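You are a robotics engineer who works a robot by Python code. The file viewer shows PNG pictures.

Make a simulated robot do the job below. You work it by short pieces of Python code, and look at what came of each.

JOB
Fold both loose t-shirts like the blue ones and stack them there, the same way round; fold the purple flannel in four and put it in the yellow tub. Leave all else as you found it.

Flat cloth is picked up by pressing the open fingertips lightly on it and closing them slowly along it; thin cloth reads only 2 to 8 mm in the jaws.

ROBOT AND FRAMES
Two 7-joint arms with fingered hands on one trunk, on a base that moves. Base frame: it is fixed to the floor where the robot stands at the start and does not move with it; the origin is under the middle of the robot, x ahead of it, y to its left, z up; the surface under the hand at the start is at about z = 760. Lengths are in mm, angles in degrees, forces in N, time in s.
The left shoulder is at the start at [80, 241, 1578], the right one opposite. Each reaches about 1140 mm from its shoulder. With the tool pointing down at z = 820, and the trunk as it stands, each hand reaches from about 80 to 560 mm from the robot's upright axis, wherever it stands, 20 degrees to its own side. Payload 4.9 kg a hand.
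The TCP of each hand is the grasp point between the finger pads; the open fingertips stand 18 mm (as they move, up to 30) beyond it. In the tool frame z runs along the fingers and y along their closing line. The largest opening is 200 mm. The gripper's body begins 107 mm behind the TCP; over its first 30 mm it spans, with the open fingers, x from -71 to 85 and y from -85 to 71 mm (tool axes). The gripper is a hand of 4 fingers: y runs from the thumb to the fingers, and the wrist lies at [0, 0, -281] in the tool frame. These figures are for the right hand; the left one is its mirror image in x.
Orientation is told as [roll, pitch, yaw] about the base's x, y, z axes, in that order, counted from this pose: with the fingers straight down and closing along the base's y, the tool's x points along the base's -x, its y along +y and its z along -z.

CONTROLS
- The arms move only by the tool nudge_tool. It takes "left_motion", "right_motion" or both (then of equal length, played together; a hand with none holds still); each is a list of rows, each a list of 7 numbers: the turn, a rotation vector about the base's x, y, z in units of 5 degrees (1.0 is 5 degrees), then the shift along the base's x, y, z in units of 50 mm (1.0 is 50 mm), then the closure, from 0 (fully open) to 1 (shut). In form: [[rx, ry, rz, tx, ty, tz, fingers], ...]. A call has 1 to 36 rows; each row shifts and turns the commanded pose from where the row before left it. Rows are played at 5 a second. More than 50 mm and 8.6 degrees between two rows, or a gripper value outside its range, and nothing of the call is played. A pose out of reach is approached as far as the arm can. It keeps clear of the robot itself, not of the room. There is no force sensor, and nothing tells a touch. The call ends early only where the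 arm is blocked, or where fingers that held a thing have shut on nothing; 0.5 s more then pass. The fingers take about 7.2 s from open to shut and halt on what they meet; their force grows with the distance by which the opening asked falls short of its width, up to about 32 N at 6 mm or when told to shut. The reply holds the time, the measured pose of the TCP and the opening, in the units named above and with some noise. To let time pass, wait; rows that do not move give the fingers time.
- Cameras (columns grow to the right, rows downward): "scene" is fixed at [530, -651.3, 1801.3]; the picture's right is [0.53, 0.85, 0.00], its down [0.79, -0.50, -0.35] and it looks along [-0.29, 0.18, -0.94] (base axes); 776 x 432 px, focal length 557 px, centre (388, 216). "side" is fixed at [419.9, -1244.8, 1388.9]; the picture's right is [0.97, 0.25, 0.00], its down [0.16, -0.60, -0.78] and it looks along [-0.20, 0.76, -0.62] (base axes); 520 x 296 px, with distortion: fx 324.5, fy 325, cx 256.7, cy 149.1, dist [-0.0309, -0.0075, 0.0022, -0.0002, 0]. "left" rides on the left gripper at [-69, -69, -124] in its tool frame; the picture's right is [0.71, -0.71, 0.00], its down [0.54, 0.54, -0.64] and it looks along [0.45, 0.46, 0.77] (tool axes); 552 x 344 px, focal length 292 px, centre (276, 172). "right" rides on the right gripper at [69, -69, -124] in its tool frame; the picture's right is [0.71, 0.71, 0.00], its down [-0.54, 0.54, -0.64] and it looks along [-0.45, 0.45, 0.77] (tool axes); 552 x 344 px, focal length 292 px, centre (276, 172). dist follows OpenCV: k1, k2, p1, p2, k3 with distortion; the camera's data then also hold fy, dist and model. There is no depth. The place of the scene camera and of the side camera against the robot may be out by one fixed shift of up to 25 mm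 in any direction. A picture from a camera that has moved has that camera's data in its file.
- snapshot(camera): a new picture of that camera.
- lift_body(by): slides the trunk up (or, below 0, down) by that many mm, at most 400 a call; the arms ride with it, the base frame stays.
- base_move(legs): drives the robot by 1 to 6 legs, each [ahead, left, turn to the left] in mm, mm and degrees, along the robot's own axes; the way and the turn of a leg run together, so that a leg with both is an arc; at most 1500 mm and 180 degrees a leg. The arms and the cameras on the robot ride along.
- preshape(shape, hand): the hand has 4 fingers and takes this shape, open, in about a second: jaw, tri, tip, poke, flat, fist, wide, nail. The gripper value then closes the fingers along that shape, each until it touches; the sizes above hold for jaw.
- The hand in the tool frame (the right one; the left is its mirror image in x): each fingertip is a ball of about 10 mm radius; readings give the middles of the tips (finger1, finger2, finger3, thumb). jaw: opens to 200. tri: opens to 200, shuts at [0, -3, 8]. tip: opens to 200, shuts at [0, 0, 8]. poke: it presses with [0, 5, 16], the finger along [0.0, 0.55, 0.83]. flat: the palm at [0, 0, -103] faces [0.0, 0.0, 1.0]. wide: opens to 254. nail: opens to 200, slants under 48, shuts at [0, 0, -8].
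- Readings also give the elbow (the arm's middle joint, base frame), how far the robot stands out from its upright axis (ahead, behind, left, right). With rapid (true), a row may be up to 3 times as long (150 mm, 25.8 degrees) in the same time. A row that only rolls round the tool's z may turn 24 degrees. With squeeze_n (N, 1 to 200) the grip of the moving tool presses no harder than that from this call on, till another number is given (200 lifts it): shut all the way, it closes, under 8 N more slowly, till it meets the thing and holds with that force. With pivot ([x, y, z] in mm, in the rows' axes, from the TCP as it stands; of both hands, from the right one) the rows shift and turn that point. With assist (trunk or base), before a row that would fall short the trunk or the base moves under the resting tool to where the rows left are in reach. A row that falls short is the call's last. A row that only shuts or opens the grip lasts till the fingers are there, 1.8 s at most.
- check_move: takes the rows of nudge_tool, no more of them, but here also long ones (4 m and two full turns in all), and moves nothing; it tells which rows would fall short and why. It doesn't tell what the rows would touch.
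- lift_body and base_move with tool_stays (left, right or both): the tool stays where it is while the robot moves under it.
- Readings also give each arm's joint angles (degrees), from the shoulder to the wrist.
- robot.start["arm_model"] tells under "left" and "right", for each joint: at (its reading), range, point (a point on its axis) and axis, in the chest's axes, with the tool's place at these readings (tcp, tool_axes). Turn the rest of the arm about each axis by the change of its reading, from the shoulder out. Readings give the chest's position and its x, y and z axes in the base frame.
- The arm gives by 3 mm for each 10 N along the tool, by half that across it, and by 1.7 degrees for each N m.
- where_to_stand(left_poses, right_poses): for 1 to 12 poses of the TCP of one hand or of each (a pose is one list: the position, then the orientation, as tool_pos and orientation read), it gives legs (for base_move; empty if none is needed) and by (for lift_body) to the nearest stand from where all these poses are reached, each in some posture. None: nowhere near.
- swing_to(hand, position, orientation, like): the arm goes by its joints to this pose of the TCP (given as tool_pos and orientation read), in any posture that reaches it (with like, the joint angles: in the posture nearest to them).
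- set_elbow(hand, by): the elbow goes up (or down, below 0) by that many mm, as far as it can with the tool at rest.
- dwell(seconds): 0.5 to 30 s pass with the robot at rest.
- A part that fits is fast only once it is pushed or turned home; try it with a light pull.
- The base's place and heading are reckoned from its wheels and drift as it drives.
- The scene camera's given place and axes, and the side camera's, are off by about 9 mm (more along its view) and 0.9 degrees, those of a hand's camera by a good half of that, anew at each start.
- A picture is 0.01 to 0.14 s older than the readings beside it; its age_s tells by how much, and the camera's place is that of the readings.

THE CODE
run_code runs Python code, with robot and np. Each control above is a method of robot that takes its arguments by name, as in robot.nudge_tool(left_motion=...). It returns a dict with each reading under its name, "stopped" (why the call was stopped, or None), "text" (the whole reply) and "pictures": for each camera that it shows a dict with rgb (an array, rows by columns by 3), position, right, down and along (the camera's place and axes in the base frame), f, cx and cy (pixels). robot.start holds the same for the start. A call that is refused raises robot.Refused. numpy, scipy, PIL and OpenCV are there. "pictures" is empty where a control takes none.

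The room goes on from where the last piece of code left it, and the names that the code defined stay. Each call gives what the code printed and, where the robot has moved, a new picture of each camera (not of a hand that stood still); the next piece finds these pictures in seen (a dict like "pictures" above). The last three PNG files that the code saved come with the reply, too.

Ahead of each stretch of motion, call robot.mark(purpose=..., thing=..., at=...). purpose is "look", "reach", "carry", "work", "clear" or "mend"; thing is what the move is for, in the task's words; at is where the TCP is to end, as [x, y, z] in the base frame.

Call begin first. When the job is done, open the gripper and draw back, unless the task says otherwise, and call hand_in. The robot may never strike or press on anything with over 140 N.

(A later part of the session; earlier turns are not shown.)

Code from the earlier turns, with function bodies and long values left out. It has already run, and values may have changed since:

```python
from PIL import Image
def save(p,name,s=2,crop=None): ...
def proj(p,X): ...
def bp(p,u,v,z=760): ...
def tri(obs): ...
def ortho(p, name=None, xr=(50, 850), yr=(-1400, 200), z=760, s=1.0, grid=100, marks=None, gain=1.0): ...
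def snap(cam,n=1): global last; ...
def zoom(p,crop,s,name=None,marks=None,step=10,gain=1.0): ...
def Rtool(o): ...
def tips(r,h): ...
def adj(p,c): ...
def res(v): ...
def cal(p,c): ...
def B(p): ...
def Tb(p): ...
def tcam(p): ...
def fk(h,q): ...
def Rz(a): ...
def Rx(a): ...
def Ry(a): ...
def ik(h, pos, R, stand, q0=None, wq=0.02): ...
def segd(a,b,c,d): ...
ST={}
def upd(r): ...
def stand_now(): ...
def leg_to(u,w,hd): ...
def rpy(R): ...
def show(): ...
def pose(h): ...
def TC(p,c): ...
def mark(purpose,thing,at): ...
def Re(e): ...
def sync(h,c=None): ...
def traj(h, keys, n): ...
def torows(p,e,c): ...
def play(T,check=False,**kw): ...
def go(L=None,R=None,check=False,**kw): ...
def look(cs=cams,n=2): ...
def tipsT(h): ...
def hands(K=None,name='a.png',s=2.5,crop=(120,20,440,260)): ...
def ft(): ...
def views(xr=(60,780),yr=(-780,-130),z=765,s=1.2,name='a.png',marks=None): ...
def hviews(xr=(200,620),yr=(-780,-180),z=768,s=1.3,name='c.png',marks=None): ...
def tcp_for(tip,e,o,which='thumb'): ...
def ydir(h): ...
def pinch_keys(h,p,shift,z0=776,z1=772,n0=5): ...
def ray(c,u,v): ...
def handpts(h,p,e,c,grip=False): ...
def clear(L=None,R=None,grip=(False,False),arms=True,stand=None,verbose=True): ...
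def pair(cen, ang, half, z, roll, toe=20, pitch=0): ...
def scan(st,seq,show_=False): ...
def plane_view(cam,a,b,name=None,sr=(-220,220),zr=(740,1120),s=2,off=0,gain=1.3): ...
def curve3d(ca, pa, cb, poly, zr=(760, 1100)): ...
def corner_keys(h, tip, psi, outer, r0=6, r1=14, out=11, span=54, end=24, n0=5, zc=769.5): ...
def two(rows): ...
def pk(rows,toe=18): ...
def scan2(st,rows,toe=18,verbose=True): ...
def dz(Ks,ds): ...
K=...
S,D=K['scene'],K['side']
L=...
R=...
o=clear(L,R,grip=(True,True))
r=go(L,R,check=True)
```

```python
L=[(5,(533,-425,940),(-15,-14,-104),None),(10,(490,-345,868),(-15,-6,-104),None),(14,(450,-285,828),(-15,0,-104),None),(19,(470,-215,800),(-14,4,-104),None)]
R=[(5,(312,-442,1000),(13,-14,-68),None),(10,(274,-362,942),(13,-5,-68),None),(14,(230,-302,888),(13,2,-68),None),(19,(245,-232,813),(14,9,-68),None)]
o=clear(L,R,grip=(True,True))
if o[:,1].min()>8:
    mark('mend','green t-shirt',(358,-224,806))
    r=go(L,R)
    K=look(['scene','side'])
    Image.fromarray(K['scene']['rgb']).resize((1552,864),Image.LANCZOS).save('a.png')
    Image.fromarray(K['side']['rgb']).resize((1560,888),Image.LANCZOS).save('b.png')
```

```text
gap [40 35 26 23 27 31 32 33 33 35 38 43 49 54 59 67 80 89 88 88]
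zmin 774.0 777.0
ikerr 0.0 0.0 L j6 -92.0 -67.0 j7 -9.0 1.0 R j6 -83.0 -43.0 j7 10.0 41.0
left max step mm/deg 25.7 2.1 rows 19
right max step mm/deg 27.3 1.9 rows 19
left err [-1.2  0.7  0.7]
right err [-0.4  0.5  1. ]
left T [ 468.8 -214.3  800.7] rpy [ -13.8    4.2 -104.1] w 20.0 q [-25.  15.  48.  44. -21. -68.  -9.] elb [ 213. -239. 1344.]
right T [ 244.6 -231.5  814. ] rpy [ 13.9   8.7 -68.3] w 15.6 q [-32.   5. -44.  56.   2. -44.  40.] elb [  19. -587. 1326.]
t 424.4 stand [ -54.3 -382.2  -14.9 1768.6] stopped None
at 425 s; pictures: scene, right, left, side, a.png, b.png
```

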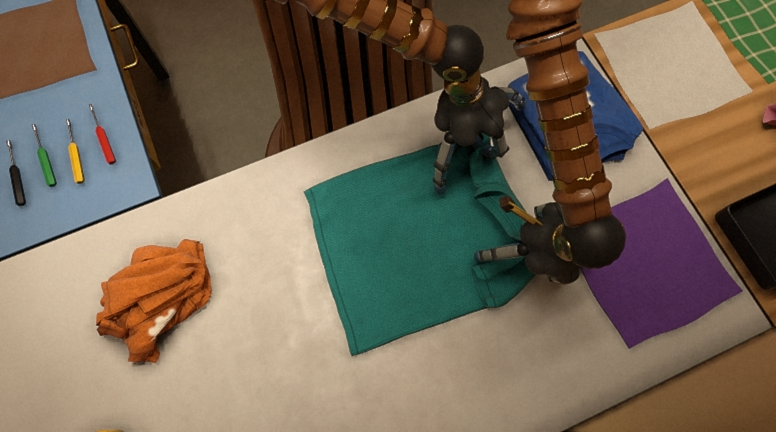

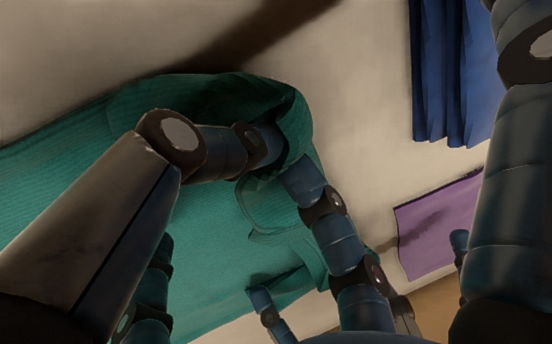

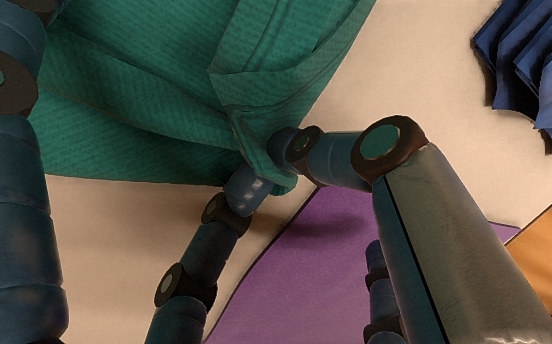

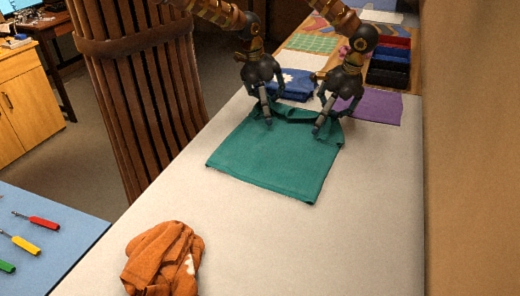

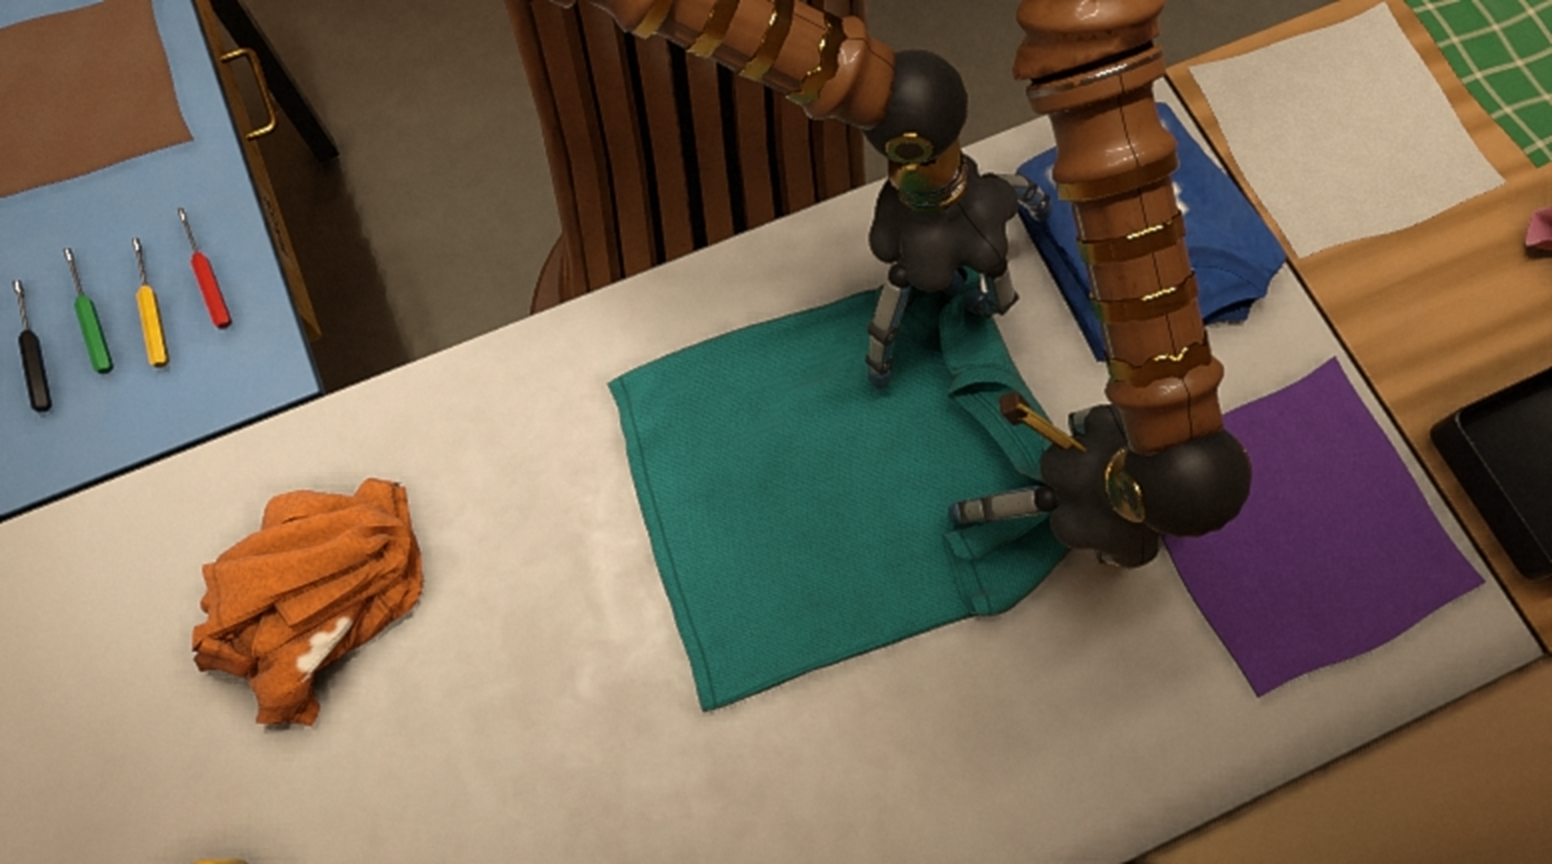

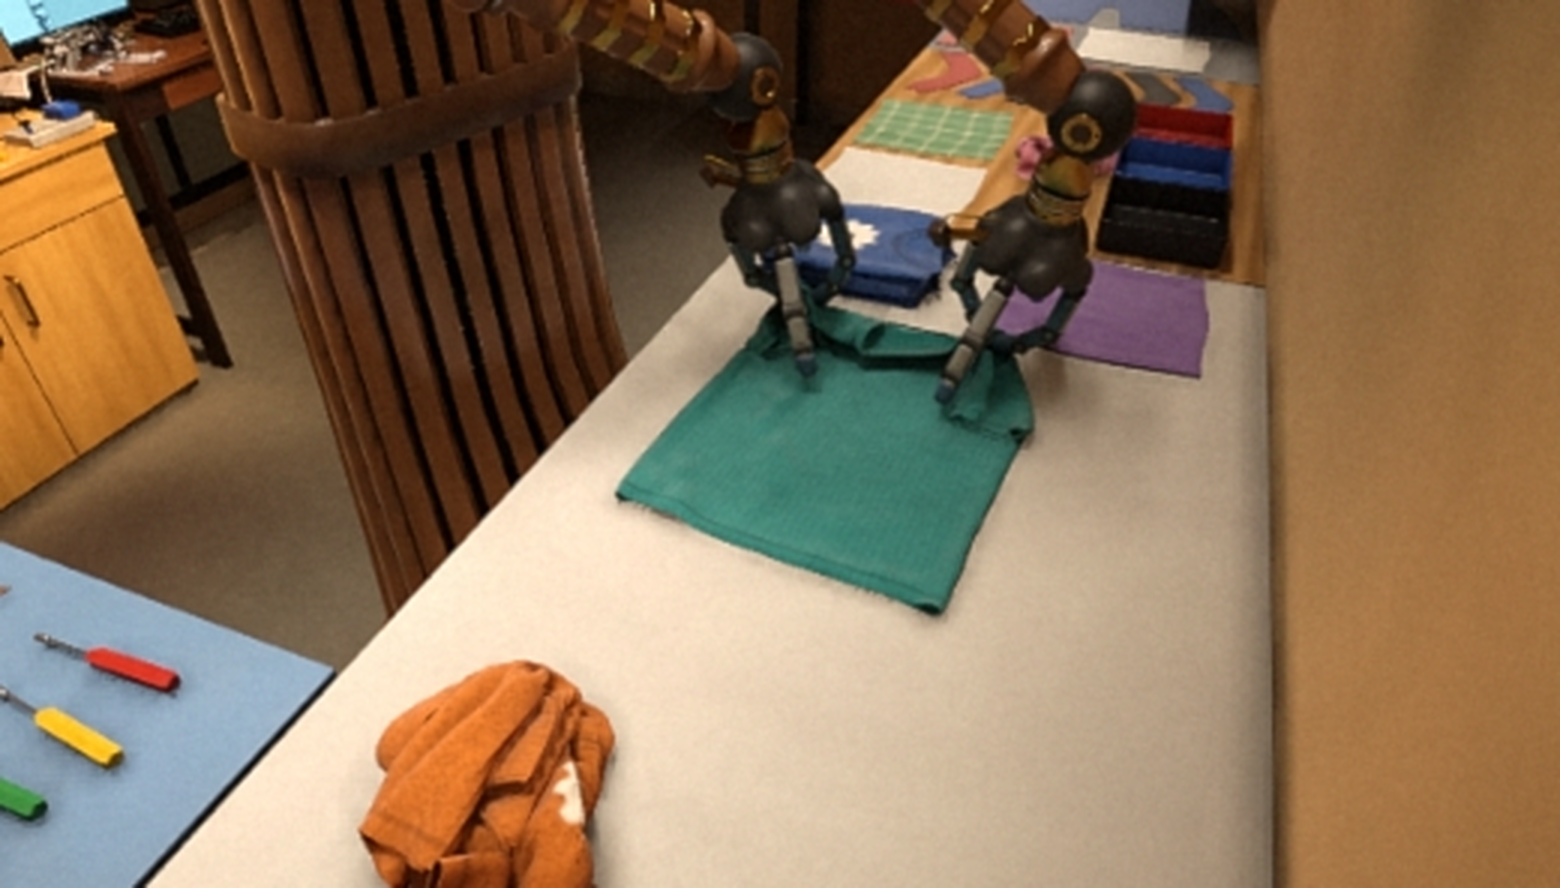

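```python
K=look(['scene','side','left','right'],3)
Image.fromarray(zoom(K['left'],(0,0,420,260),3.6,gain=1.6)).save('a.png')
Image.fromarray(zoom(K['right'],(60,30,480,344),3.2,gain=2.2)).save('b.png')
Image.fromarray(np.hstack([ortho(K['scene'],None,xr=(80,620),yr=(-680,-100),z=770,s=1.4,grid=50,gain=1.3),ortho(K['side'],None,xr=(80,620),yr=(-680,-100),z=770,s=1.4,grid=50,gain=1.3)])).save('c.png')
print(tipsT('left'),tipsT('right'))
```

```text
[[ 439.6 -326.2  786.3]
 [ 476.7 -214.8  796.3]
 [ 494.9 -102.3  803.1]
 [ 454.3 -210.3  800.7]] [[ 203.  -124.3  826.1]
 [ 259.8 -224.9  814.7]
 [ 288.  -335.2  791.3]
 [ 239.7 -232.3  807.7]]
at 425 s; pictures: a.png, b.png, c.png
```

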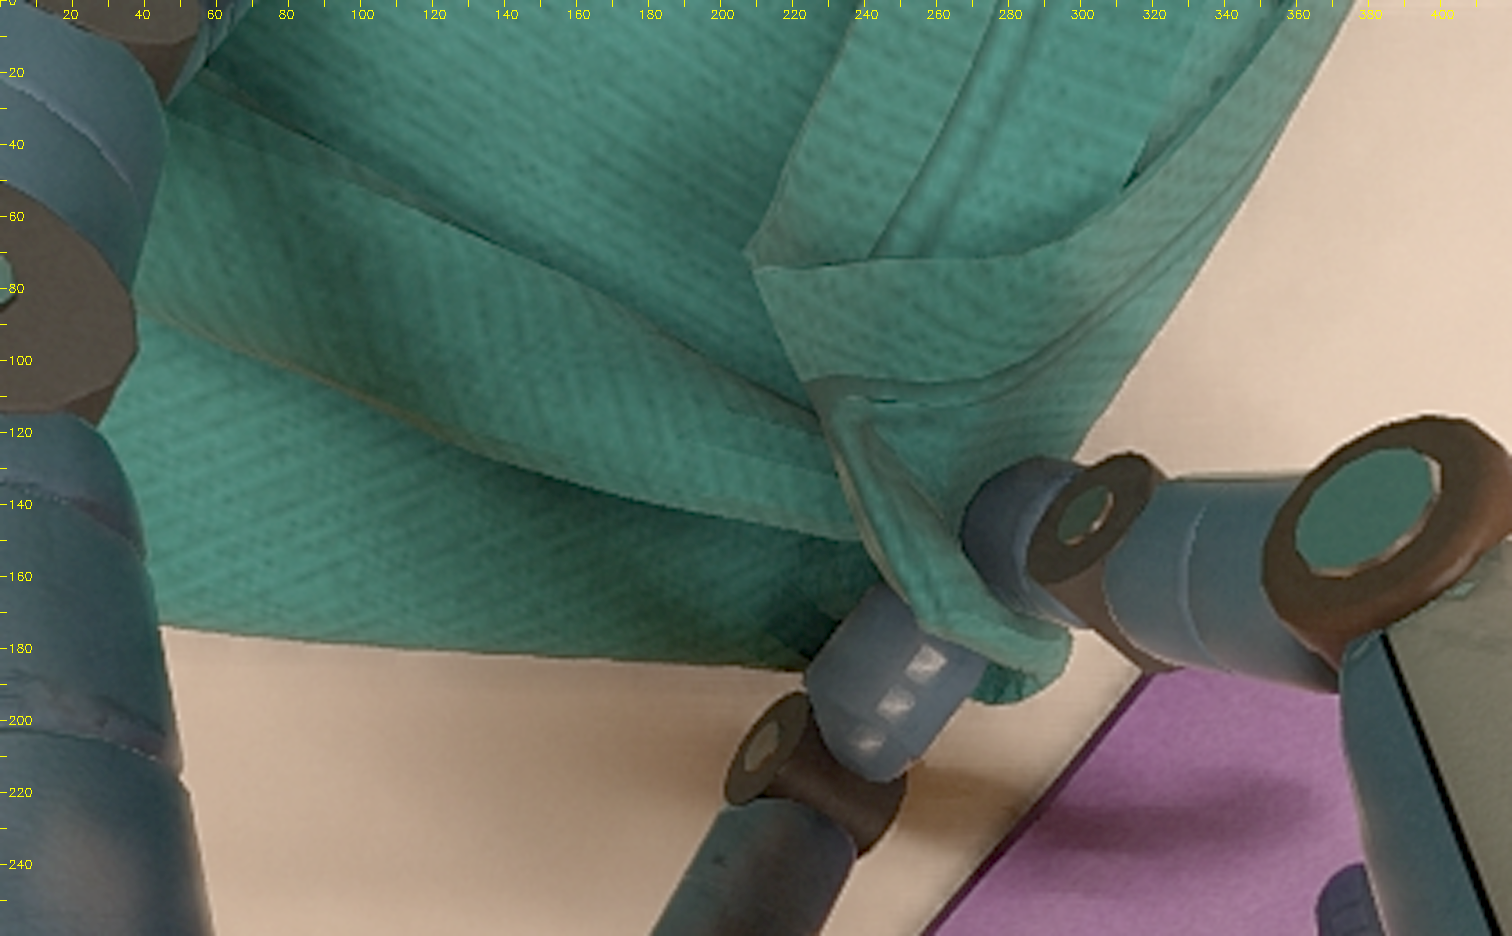

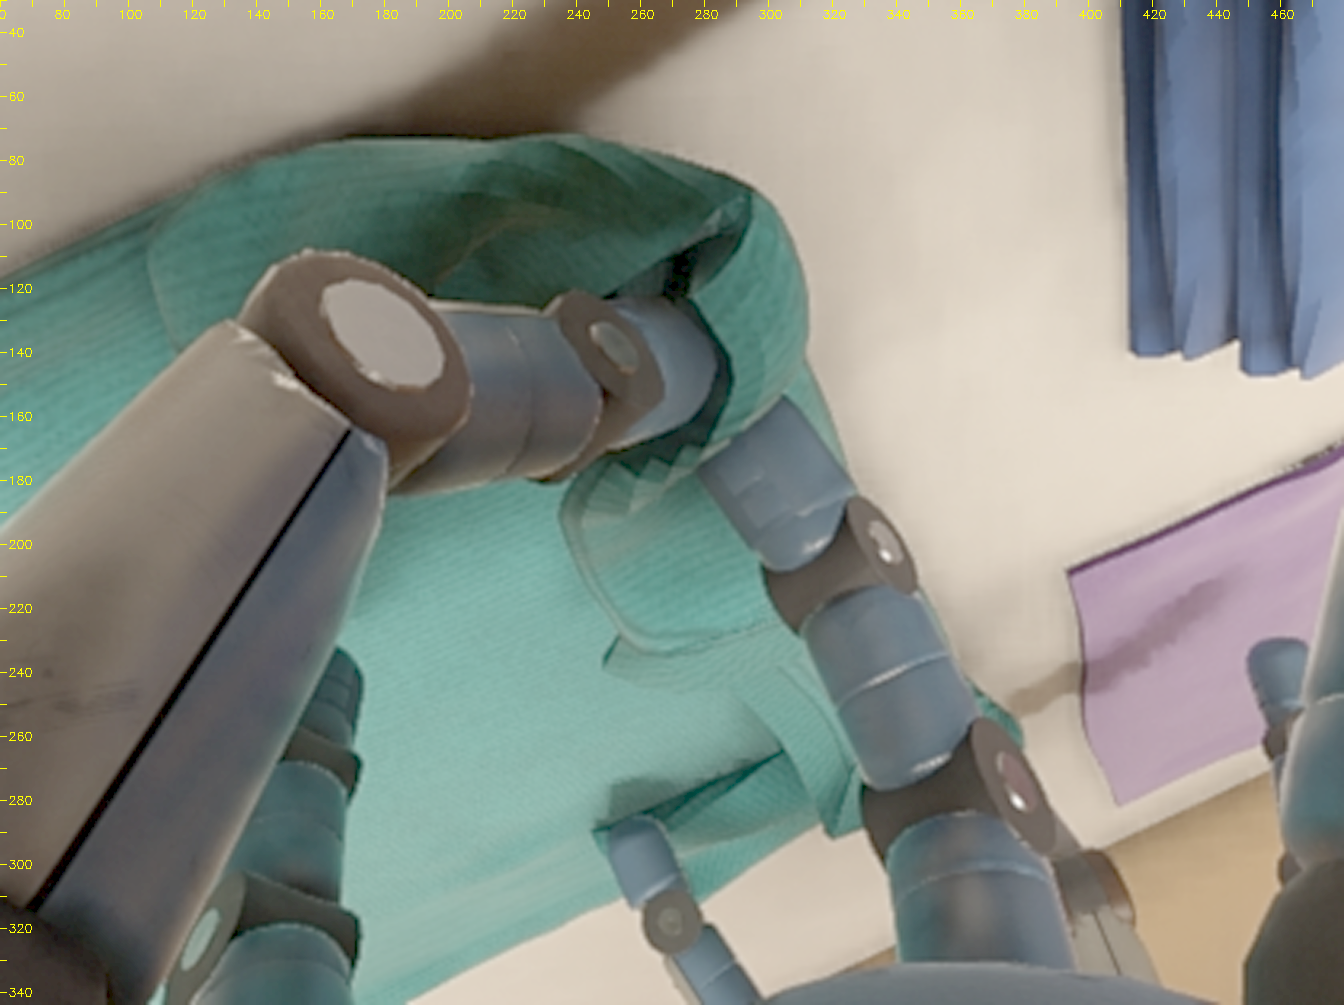

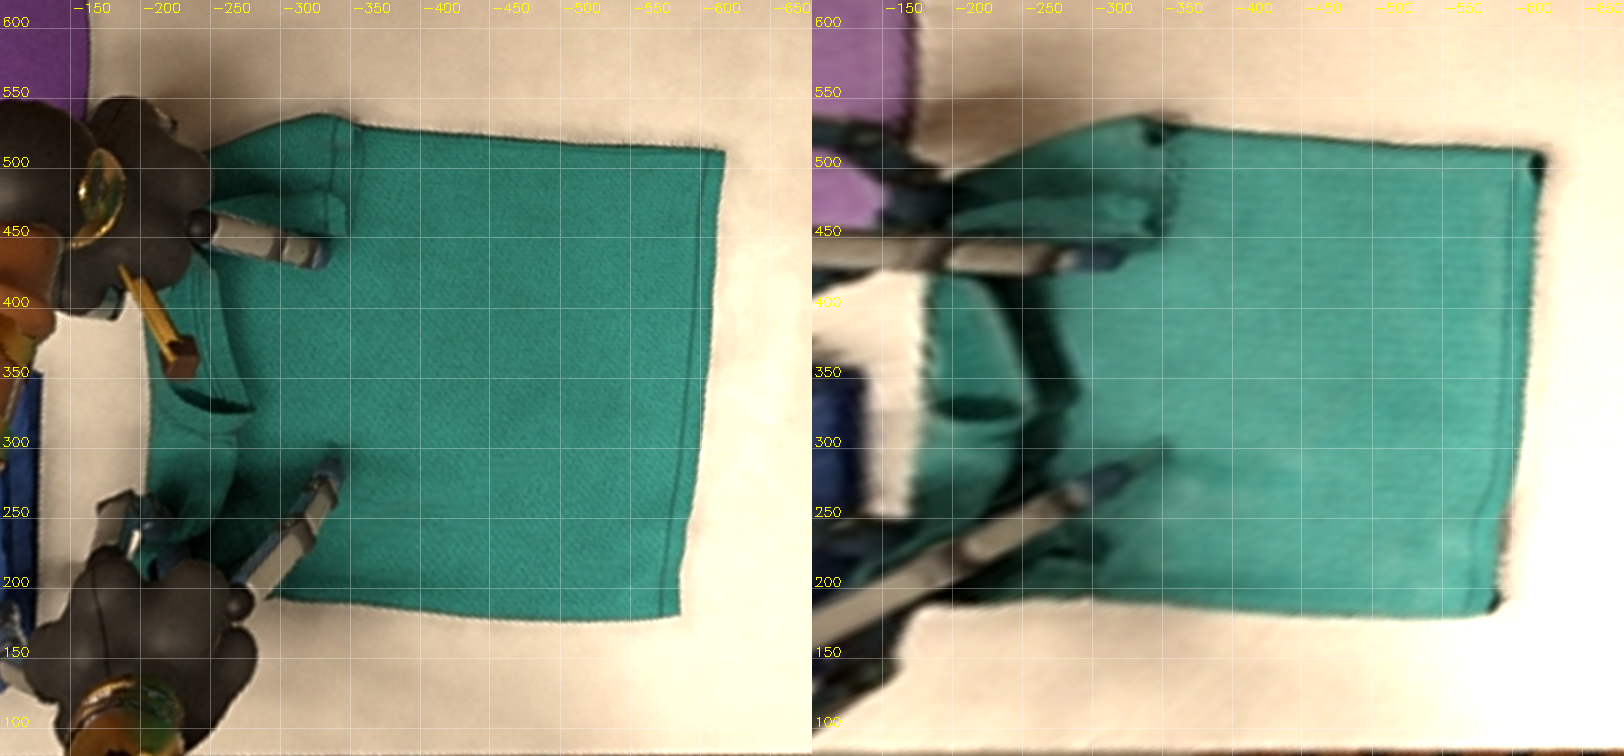

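```python
st=list(stand_now())
def tryp(h,p,e,cz,q0=None,st0=None):
    s=list(st0 or stand_now()); s[3]=cz
    q,er,pts=ik(h,np.array(p,float),Re(e),s,np.array(ST[h+'_joint angles'],float) if q0 is None else q0)
    return f"{h[0]} {p} cz{cz} err {er:.0f} q {q.round().astype(int)} elb {pts[1].round().astype(int)}"
for cz in (1600,1550,1500):
    print(tryp('left',(497,-602,772),(-12,0,-135),cz)); print(tryp('right',(196,-571,772),(12,0,-45),cz))
    print(tryp('left',(525,-710,795),(0,-12,-135),cz)); print(tryp('right',(195,-710,795),(10,0,-45),cz))
for cz in (1769,1800):
    print(tryp('left',(510,-300,1310),(10,-35,-125),cz)); print(tryp('right',(190,-300,1310),(0,-35,-55),cz))
    print(tryp('left',(510,-600,1150),(-5,0,-135),cz)); print(tryp('right',(190,-580,1150),(5,0,-45),cz))
```

```text
l (497, -602, 772) cz1600 err 0 q [-42  39  38  27 -27 -74  -6] elb [ 278 -413 1273]
r (196, -571, 772) cz1600 err 0 q [-49 -32  11 106  11 -63 -23] elb [-200 -761 1202]
l (525, -710, 795) cz1600 err 5 q [-34  47  24  11  -7 -58  -9] elb [ 334 -427 1326]
r (195, -710, 795) cz1600 err 0 q [-41 -35  24 108  21 -69 -45] elb [-230 -750 1212]
l (497, -602, 772) cz1550 err 0 q [-48  33  37  46 -22 -86  -8] elb [ 234 -403 1194]
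r (196, -571, 772) cz1550 err 0 q [-49 -34  11 114  11 -69 -23] elb [-214 -766 1159]
l (525, -710, 795) cz1550 err 0 q [-46  40  41  37 -15 -75 -13] elb [ 267 -431 1231]
r (195, -710, 795) cz1550 err 0 q [-57 -42  29 116  25 -69 -31] elb [-225 -835 1195]
l (497, -602, 772) cz1500 err 0 q [-51  31  36  57 -20 -95  -9] elb [ 216 -396 1133]
r (196, -571, 772) cz1500 err 0 q [-47 -36  11 122  11 -75 -23] elb [-224 -767 1114]
l (525, -710, 795) cz1500 err 0 q [-49  38  40  50 -12 -84 -12] elb [ 242 -428 1166]
r (195, -710, 795) cz1500 err 0 q [-40 -38  26 123  23 -80 -42] elb [-251 -760 1126]
l (510, -300, 1310) cz1769 err 0 q [ -39   75  112  116  -63 -114  -98] elb [ 369 -496 1639]
r (190, -300, 1310) cz1769 err 0 q [  28  -39  -93  114  -79 -106  -13] elb [-217 -413 1425]
l (510, -600, 1150) cz1769 err 0 q [ -53   26   34   80  -15 -107  -11] elb [ 194 -375 1383]
r (190, -580, 1150) cz1769 err 0 q [ -40  -32    8  136    7 -100  -26] elb [-217 -727 1369]
l (510, -300, 1310) cz1800 err 0 q [ -96  -25   98  113   66 -106    6] elb [ 196   -1 1398]
r (190, -300, 1310) cz1800 err 0 q [  27  -35  -93  112  -74 -107   -9] elb [-202 -435 1435]
l (510, -600, 1150) cz1800 err 0 q [ -53   26   34   76  -15 -103  -10] elb [ 193 -372 1412]
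r (190, -580, 1150) cz1800 err 0 q [-41 -33   8 132   7 -95 -25] elb [-219 -733 1402]
at 425 s; pictures: none, as the robot has not moved
```

```python
L=[(6,(470,-213,803),None,0.80),(10,(474,-215,865),(-12,2,-106),0.75),(24,(497,-590,1085),(-6,0,-135),0.83)]
R=[(6,(245,-230,817),None,0.80),(10,(240,-232,880),(12,5,-66),0.75),(24,(196,-565,1085),(6,0,-45),0.83)]
o=clear(L,R)
if o[:,1].min()>8 and o[:,4:6].max()<3:
    mark('mend','green t-shirt',(346,-578,885))
    r=go(L,R)
    r=upd(robot.lift_body(by=-200)); sync('left'); sync('right'); show()
    K=look(['scene','side','left','right'],3)
    Image.fromarray(np.hstack([ortho(K['scene'],None,xr=(80,620),yr=(-680,-100),z=770,s=1.4,grid=50,gain=1.3),ortho(K['side'],None,xr=(80,620),yr=(-680,-100),z=770,s=1.4,grid=50,gain=1.3)])).save('c.png')
    hands(K,'a.png',s=2.2,crop=(100,0,450,260))
```

```text
gap [88 88 88 88 88 88 88 88 77 56 40 30 23 21 24 29 37 45 54 62 69 76 77 76 75]
zmin 776.0 790.0
ikerr 0.0 0.0 L j6 -101.0 -67.0 j7 -10.0 -5.0 R j6 -90.0 -43.0 j7 -31.0 41.0
left max step mm/deg 44.6 3.0 rows 24
right max step mm/deg 40.1 2.2 rows 24
left err [-0.1  0.3  0.4]
right err [-0.4  0.   0.6]
left T [ 496.9 -589.7 1085.4] rpy [  -5.8   -0.1 -134.6] w 34.0 q [ -50.   24.   29.   74.  -12. -100.   -7.] elb [ 191. -354. 1374.]
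right T [ 195.6 -565.  1085.6] rpy [  5.7   0.  -45.4] w 34.4 q [-26. -31.  -1. 127.   2. -91. -33.] elb [-232. -673. 1364.]
t 431.2 stand [ -54.3 -382.2  -14.9 1769.1] stopped None
left T [ 496.1 -589.2  885.8] rpy [  -5.8   -0.1 -134.5] w 34.0 q [ -51.   24.   30.   74.  -12. -100.   -8.] elb [ 188. -356. 1174.]
right T [ 196.1 -565.3  886.5] rpy [  5.8   0.  -45.4] w 34.4 q [-26. -31.  -1. 127.   3. -91. -33.] elb [-231. -673. 1164.]
t 434.1 stand [ -54.3 -382.2  -14.9 1568.6] stopped None
at 434 s; pictures: scene, right, left, side, c.png, a.png
```

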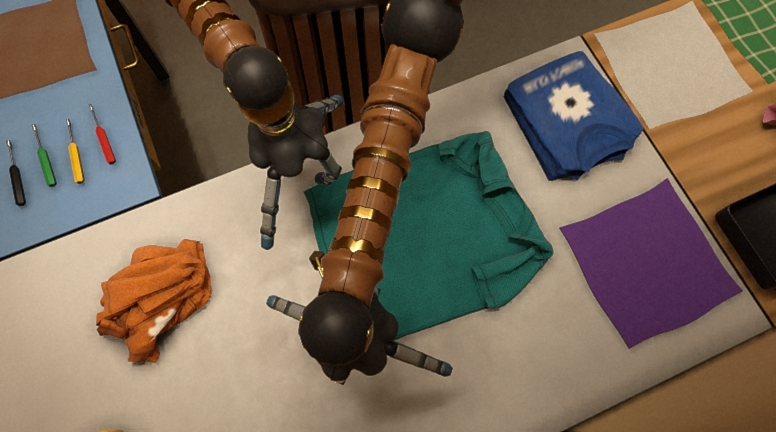

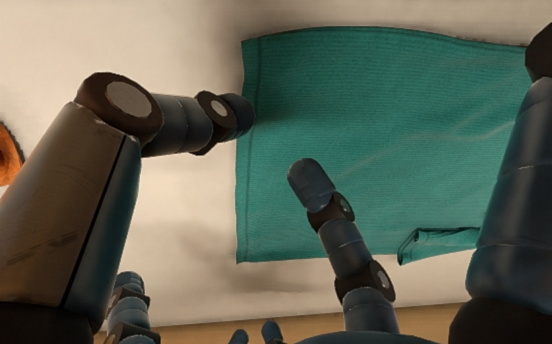

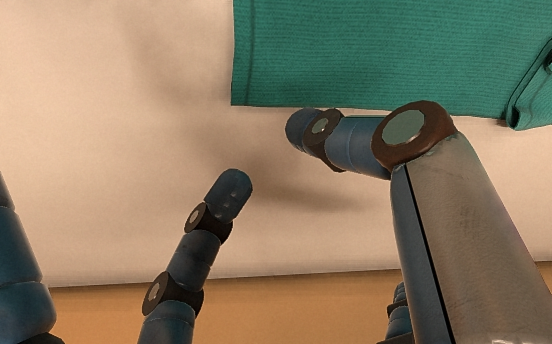

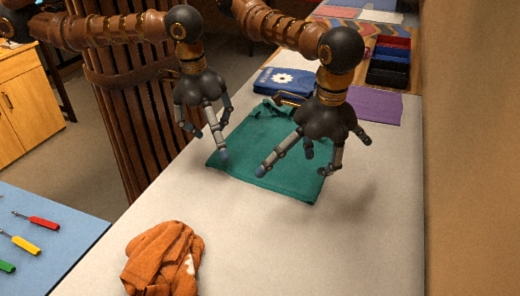

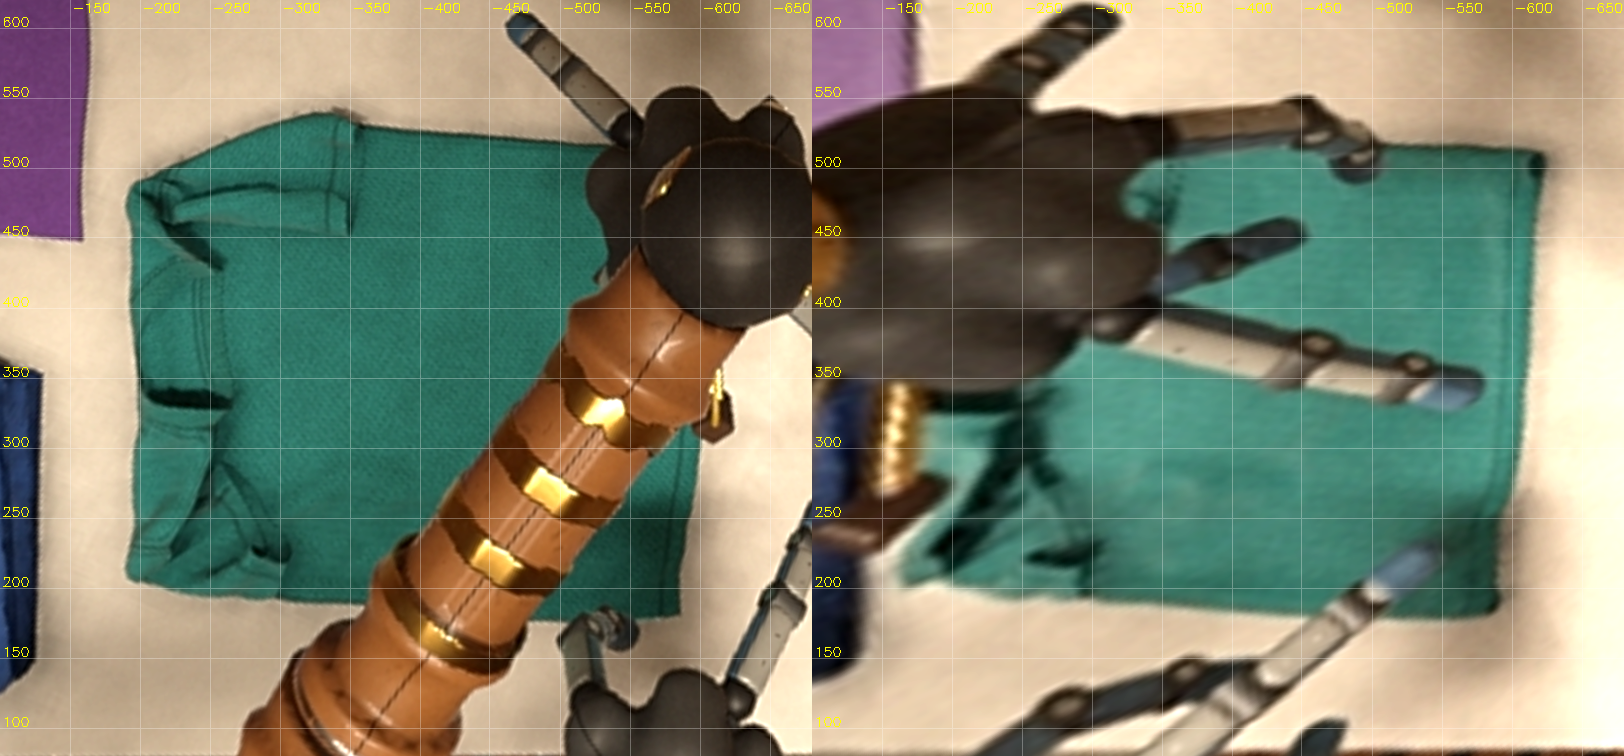

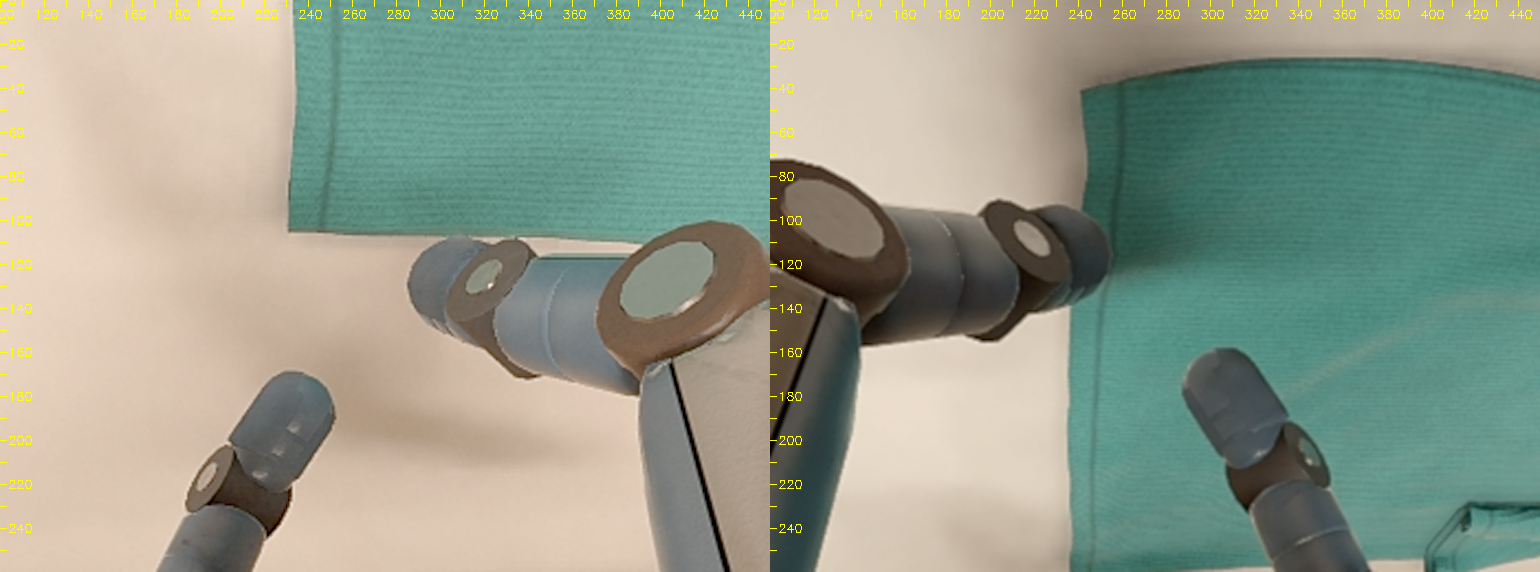

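```python
K=look(['scene','side','left','right'],6)
print('far',tri([(K['left'],231.5,105),(K['right'],237,262.5),(K['side'],313,204)]), bp(K['left'],231.5,105,770))
print('near',tri([(K['right'],241.5,41),(K['scene'],304.5,191.5),(K['side'],205.5,165.5)]), bp(K['right'],241.5,41,770))
Image.fromarray(zoom(K['side'],(190,140,350,220),9,gain=1.5)).save('a.png')
Image.fromarray(zoom(K['left'],(180,0,552,180),4,gain=1.4)).save('b.png')
```

```text
far (array([ 508.9, -615.1,  768.5]), [1.2216453137331449, 1.236881296717598, 1.0195593009514208]) [ 507.4 -614.1  770. ]
near (array([ 179.7, -582.3,  763.7]), [1.0740358602644933, 1.7889108706724115, 1.1759300450783459]) [ 177.3 -581.   770. ]
at 434 s; pictures: a.png, b.png
```

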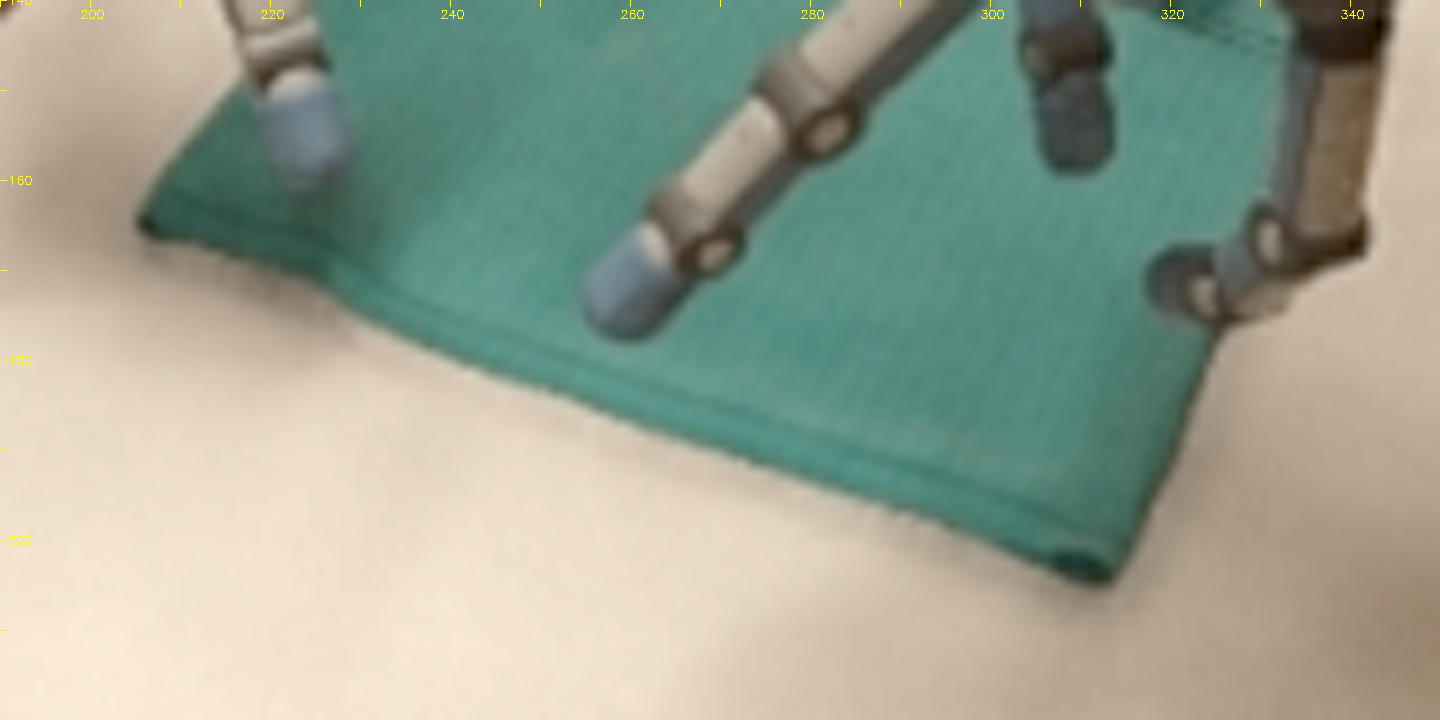

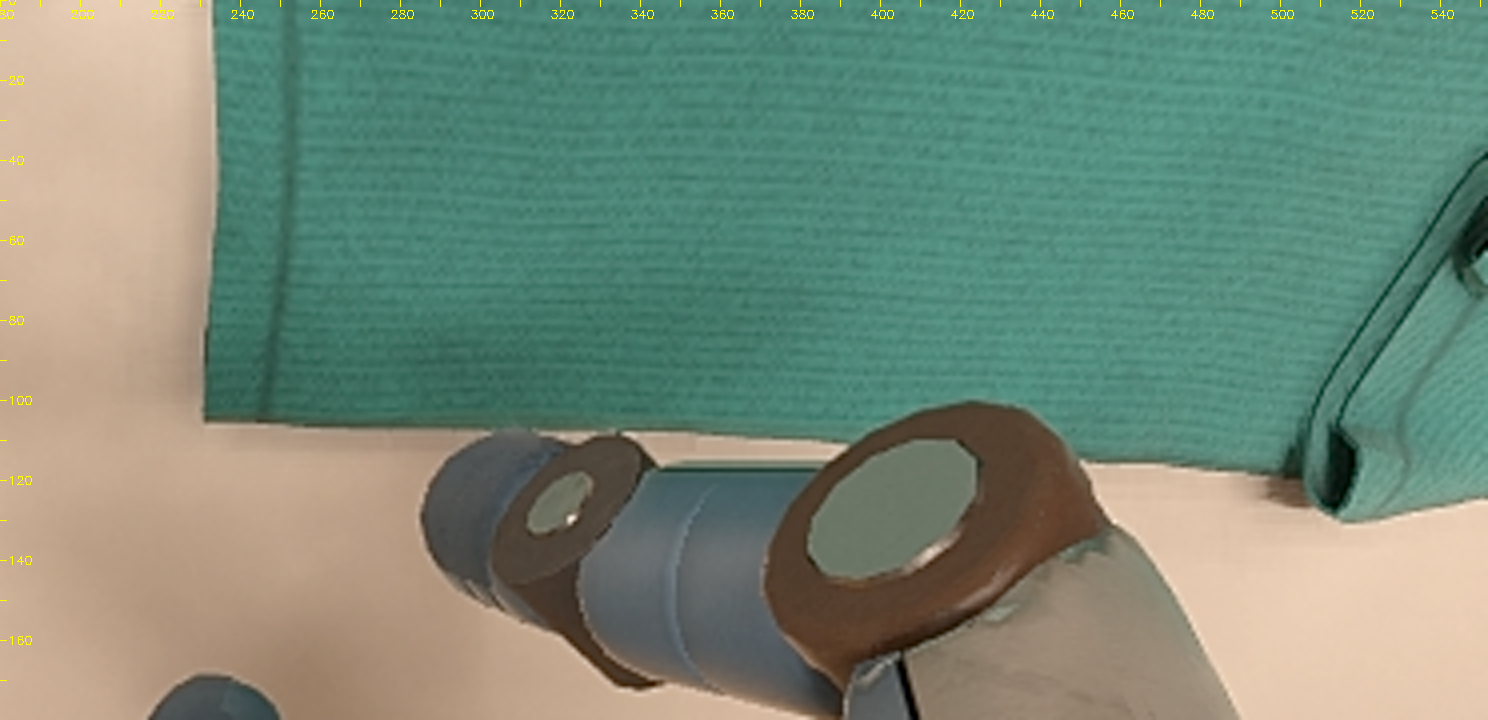

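```python
L=corner_keys('left',(508,-614),-135,'f2',n0=6)
R=corner_keys('right',(179,-582),-45,'thumb',n0=6)
pl=L[2][1]; pr=R[2][1]
L+=[(24,pl+np.array([0,10,70]),(-8,0,-135),None)]; R+=[(24,pr+np.array([0,10,70]),(8,0,-45),None)]
o=clear(L,R); print(pl,pr)
if o[:,1].min()>8 and o[:,4:6].max()<3:
    mark('mend','green t-shirt',(343,-580,840))
    r=go(L,R,squeeze_n=9)
    K=look(['scene','side','left','right'],2)
    hands(K,'a.png'); print(tipsT('left'),tipsT('right'))
```

```text
gap [76 76 78 80 82 83 84 83 80 76 73 70 66 64 62 62 62 62 62 62 62 62 61 61 61]
zmin 755.0 755.0
ikerr 0.0 0.0 L j6 -101.0 -84.0 j7 -8.0 -6.0 R j6 -91.0 -68.0 j7 -37.0 -32.0
[ 484.9 -590.9  777.9] [ 202.1 -558.9  777.9]
left max step mm/deg 25.3 1.9 rows 24
right max step mm/deg 25.4 1.9 rows 24
left err [-0.1 -0.1 -0. ]
right err [ 0.  -0.3 -0.1]
left T [ 484.8 -581.   847.9] rpy [  -8.     0.4 -135.5] w 18.4 q [-50.  23.  28.  69. -12. -97.  -7.] elb [ 192. -351. 1172.]
right T [ 202.2 -549.2  847.8] rpy [  8.2  -0.1 -44.9] w 15.2 q [-26. -31.  -2. 121.   3. -84. -33.] elb [-230. -673. 1163.]
t 439.3 stand [ -54.3 -382.2  -14.9 1568.6] stopped None
[[ 396.  -666.9  843. ]
 [ 490.9 -586.6  844.6]
 [ 566.5 -498.7  843. ]
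 [ 476.1 -573.2  844.6]] [[ 120.3 -466.4  841. ]
 [ 208.6 -541.7  846.7]
 [ 284.4 -629.9  842.2]
 [ 194.7 -557.6  840.8]]
at 439 s; pictures: scene, right, left, side, a.png
```

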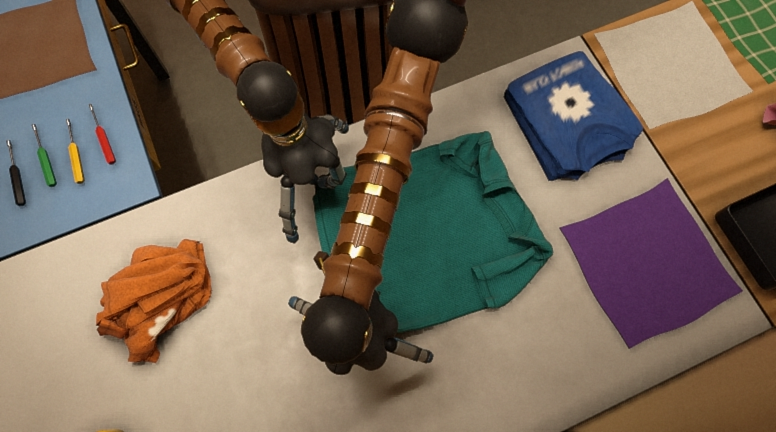

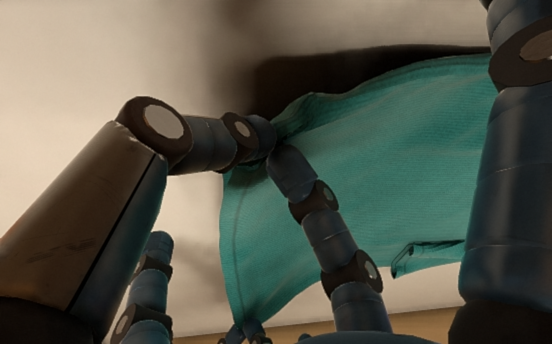

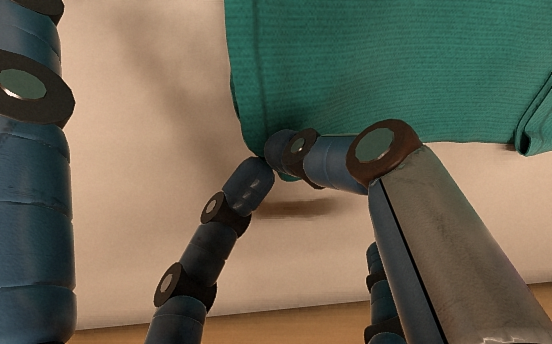

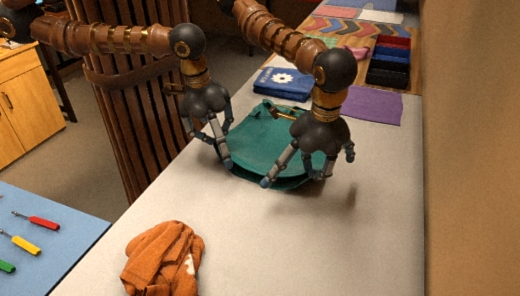

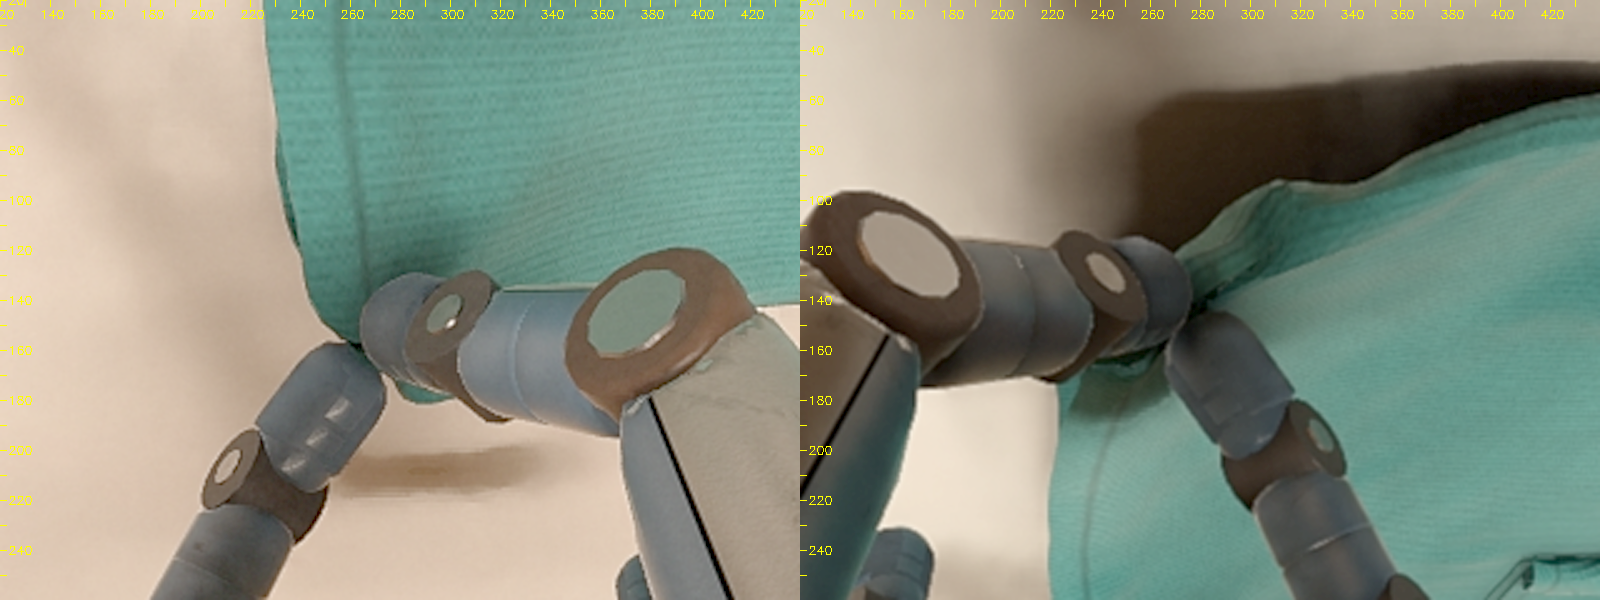

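```python
def scanp(rows,cz):
    s=list(stand_now()); s[3]=cz; q={h:np.array(ST[h+'_joint angles'],float) for h in('left','right')}
    for l,r_ in rows:
        t=''
        for h,k in(('left',l),('right',r_)):
            q[h],er,pts=ik(h,np.array(k[0],float),Re(k[1]),s,q[h]); t+=f"{h[0]} {er:4.0f} {q[h].round().astype(int)} elb {pts[1].round().astype(int)}  "
        print(t)
rows=[(((505,-520,950),(10,0,-135)),((195,-510,950),(15,0,-45))),(((525,-400,1100),(38,0,-135)),((205,-400,1100),(32,0,-45))),(((525,-300,1110),(40,0,-125)),((205,-300,1110),(35,0,-45)))]
scanp(rows,1569)
rows2=[(((525,-300,1310),(40,0,-125)),((205,-300,1310),(35,0,-45))),(((525,-240,1270),(35,0,-120)),((205,-240,1270),(30,0,-45))),(((525,-430,1060),(20,0,-130)),((205,-430,1060),(15,0,-45))),(((525,-560,930),(20,0,-135)),((205,-560,930),(10,0,-45))),(((525,-690,810),(25,0,-135)),((205,-690,810),(10,0,-45)))]
scanp(rows2,1769); print(); scanp(rows2[2:],1620)
```

```text
l    0 [-51   7  29 103  -2 -99  -9] elb [ 145 -248 1130]  r    0 [-26 -35  -6 136   4 -88 -28] elb [-252 -677 1178]  
l    0 [-43 -12  34 134  18 -87 -14] elb [  78 -112 1124]  r   33 [-20 -31 -26 146  -3 -89 -21] elb [-234 -638 1167]  
l    0 [-36 -20  37 139  22 -83 -10] elb [  32  -64 1136]  r    0 [-22 -27 -40 144 -13 -87  -9] elb [-209 -633 1155]  
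l    0 [-32 -19  35 139  22 -84 -12] elb [  30  -73 1334]  r    0 [-33 -23 -33 144 -12 -89  -3] elb [-178 -662 1344]  
l    0 [-30 -21  38 136  22 -84 -12] elb [  15  -63 1339]  r    0 [-34 -14 -40 133 -14 -92   6] elb [-115 -637 1328]  
l    0 [-42  -6  26 102   6 -76  -9] elb [  97 -152 1320]  r    0 [-32 -29 -13 120  -2 -78 -17] elb [-209 -681 1358]  
l    0 [-45   8  22  69   0 -57  -8] elb [ 151 -248 1331]  r    0 [-32 -28   2 103   7 -66 -33] elb [-204 -690 1357]  
l   35 [-39  33  18  11 -18 -17   6] elb [ 262 -384 1414]  r    0 [-33 -22  20  78  18 -52 -55] elb [-156 -692 1340]  

l    0 [-46  -2  31 119   5 -97  -9] elb [ 116 -177 1172]  r    0 [ -29  -26  -18  139   -4 -100  -17] elb [-195 -666 1202]  
l    0 [-51   5  26  94   0 -78  -6] elb [ 135 -231 1177]  r    0 [-27 -32   0 126   6 -85 -33] elb [-235 -680 1220]  
l    0 [-52  18  24  59  -8 -51   1] elb [ 172 -324 1206]  r    0 [-26 -31  16 107  17 -71 -52] elb [-222 -688 1215]
at 439 s; pictures: none, as the robot has not moved
```

```python
L=[(14,(525,-380,1075),(24,0,-135),None)]; R=[(14,(205,-380,1075),(14,0,-45),None)]
o=clear(L,R,grip=(True,True))
if o[:,1].min()>8 and o[:,4:6].max()<3:
    mark('mend','green t-shirt',(365,-380,1305))
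    r=go(L,R)
    r=upd(robot.lift_body(by=230)); sync('left'); sync('right'); show()
    K=look(['scene','side','left','right'],2)
    Image.fromarray(K['side']['rgb']).resize((1560,888),Image.LANCZOS).save('b.png')
```

```text
gap [82 82 83 85 87 84 79 75 72 71 71 71 70 66 65]
zmin 827.0 827.0
ikerr 0.0 0.0 L j6 -104.0 -98.0 j7 -19.0 -7.0 R j6 -114.0 -84.0 j7 -32.0 -7.0
left max step mm/deg 32.5 3.4 rows 14
right max step mm/deg 30.1 0.6 rows 14
left err [ 0.4 -0.8  0.7]
right err [ 0.3 -0.   0. ]
left T [ 525.4 -380.8 1075.7] rpy [  24.2    0.4 -135.3] w 18.0 q [ -44.   -2.   37.  128.   11. -104.  -19.] elb [ 112. -170. 1121.]
right T [ 205.3 -380.  1075. ] rpy [ 14.    0.1 -44.9] w 13.2 q [ -30.  -16.  -26.  142.   -6. -114.   -9.] elb [-127. -641. 1128.]
t 443.4 stand [ -54.3 -382.2  -14.9 1568.7] stopped None
left T [ 525.4 -380.2 1303.6] rpy [  24.1    0.4 -135.3] w 18.0 q [ -46.   -3.   40.  128.   11. -103.  -19.] elb [ 111. -167. 1351.]
right T [ 205.2 -379.8 1303.5] rpy [ 14.    0.1 -44.9] w 10.4 q [ -31.  -16.  -26.  142.   -6. -113.   -8.] elb [-129. -642. 1359.]
t 447.0 stand [ -54.3 -382.2  -14.9 1799.5] stopped None
at 450 s; pictures: scene, right, left, side, b.png
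```

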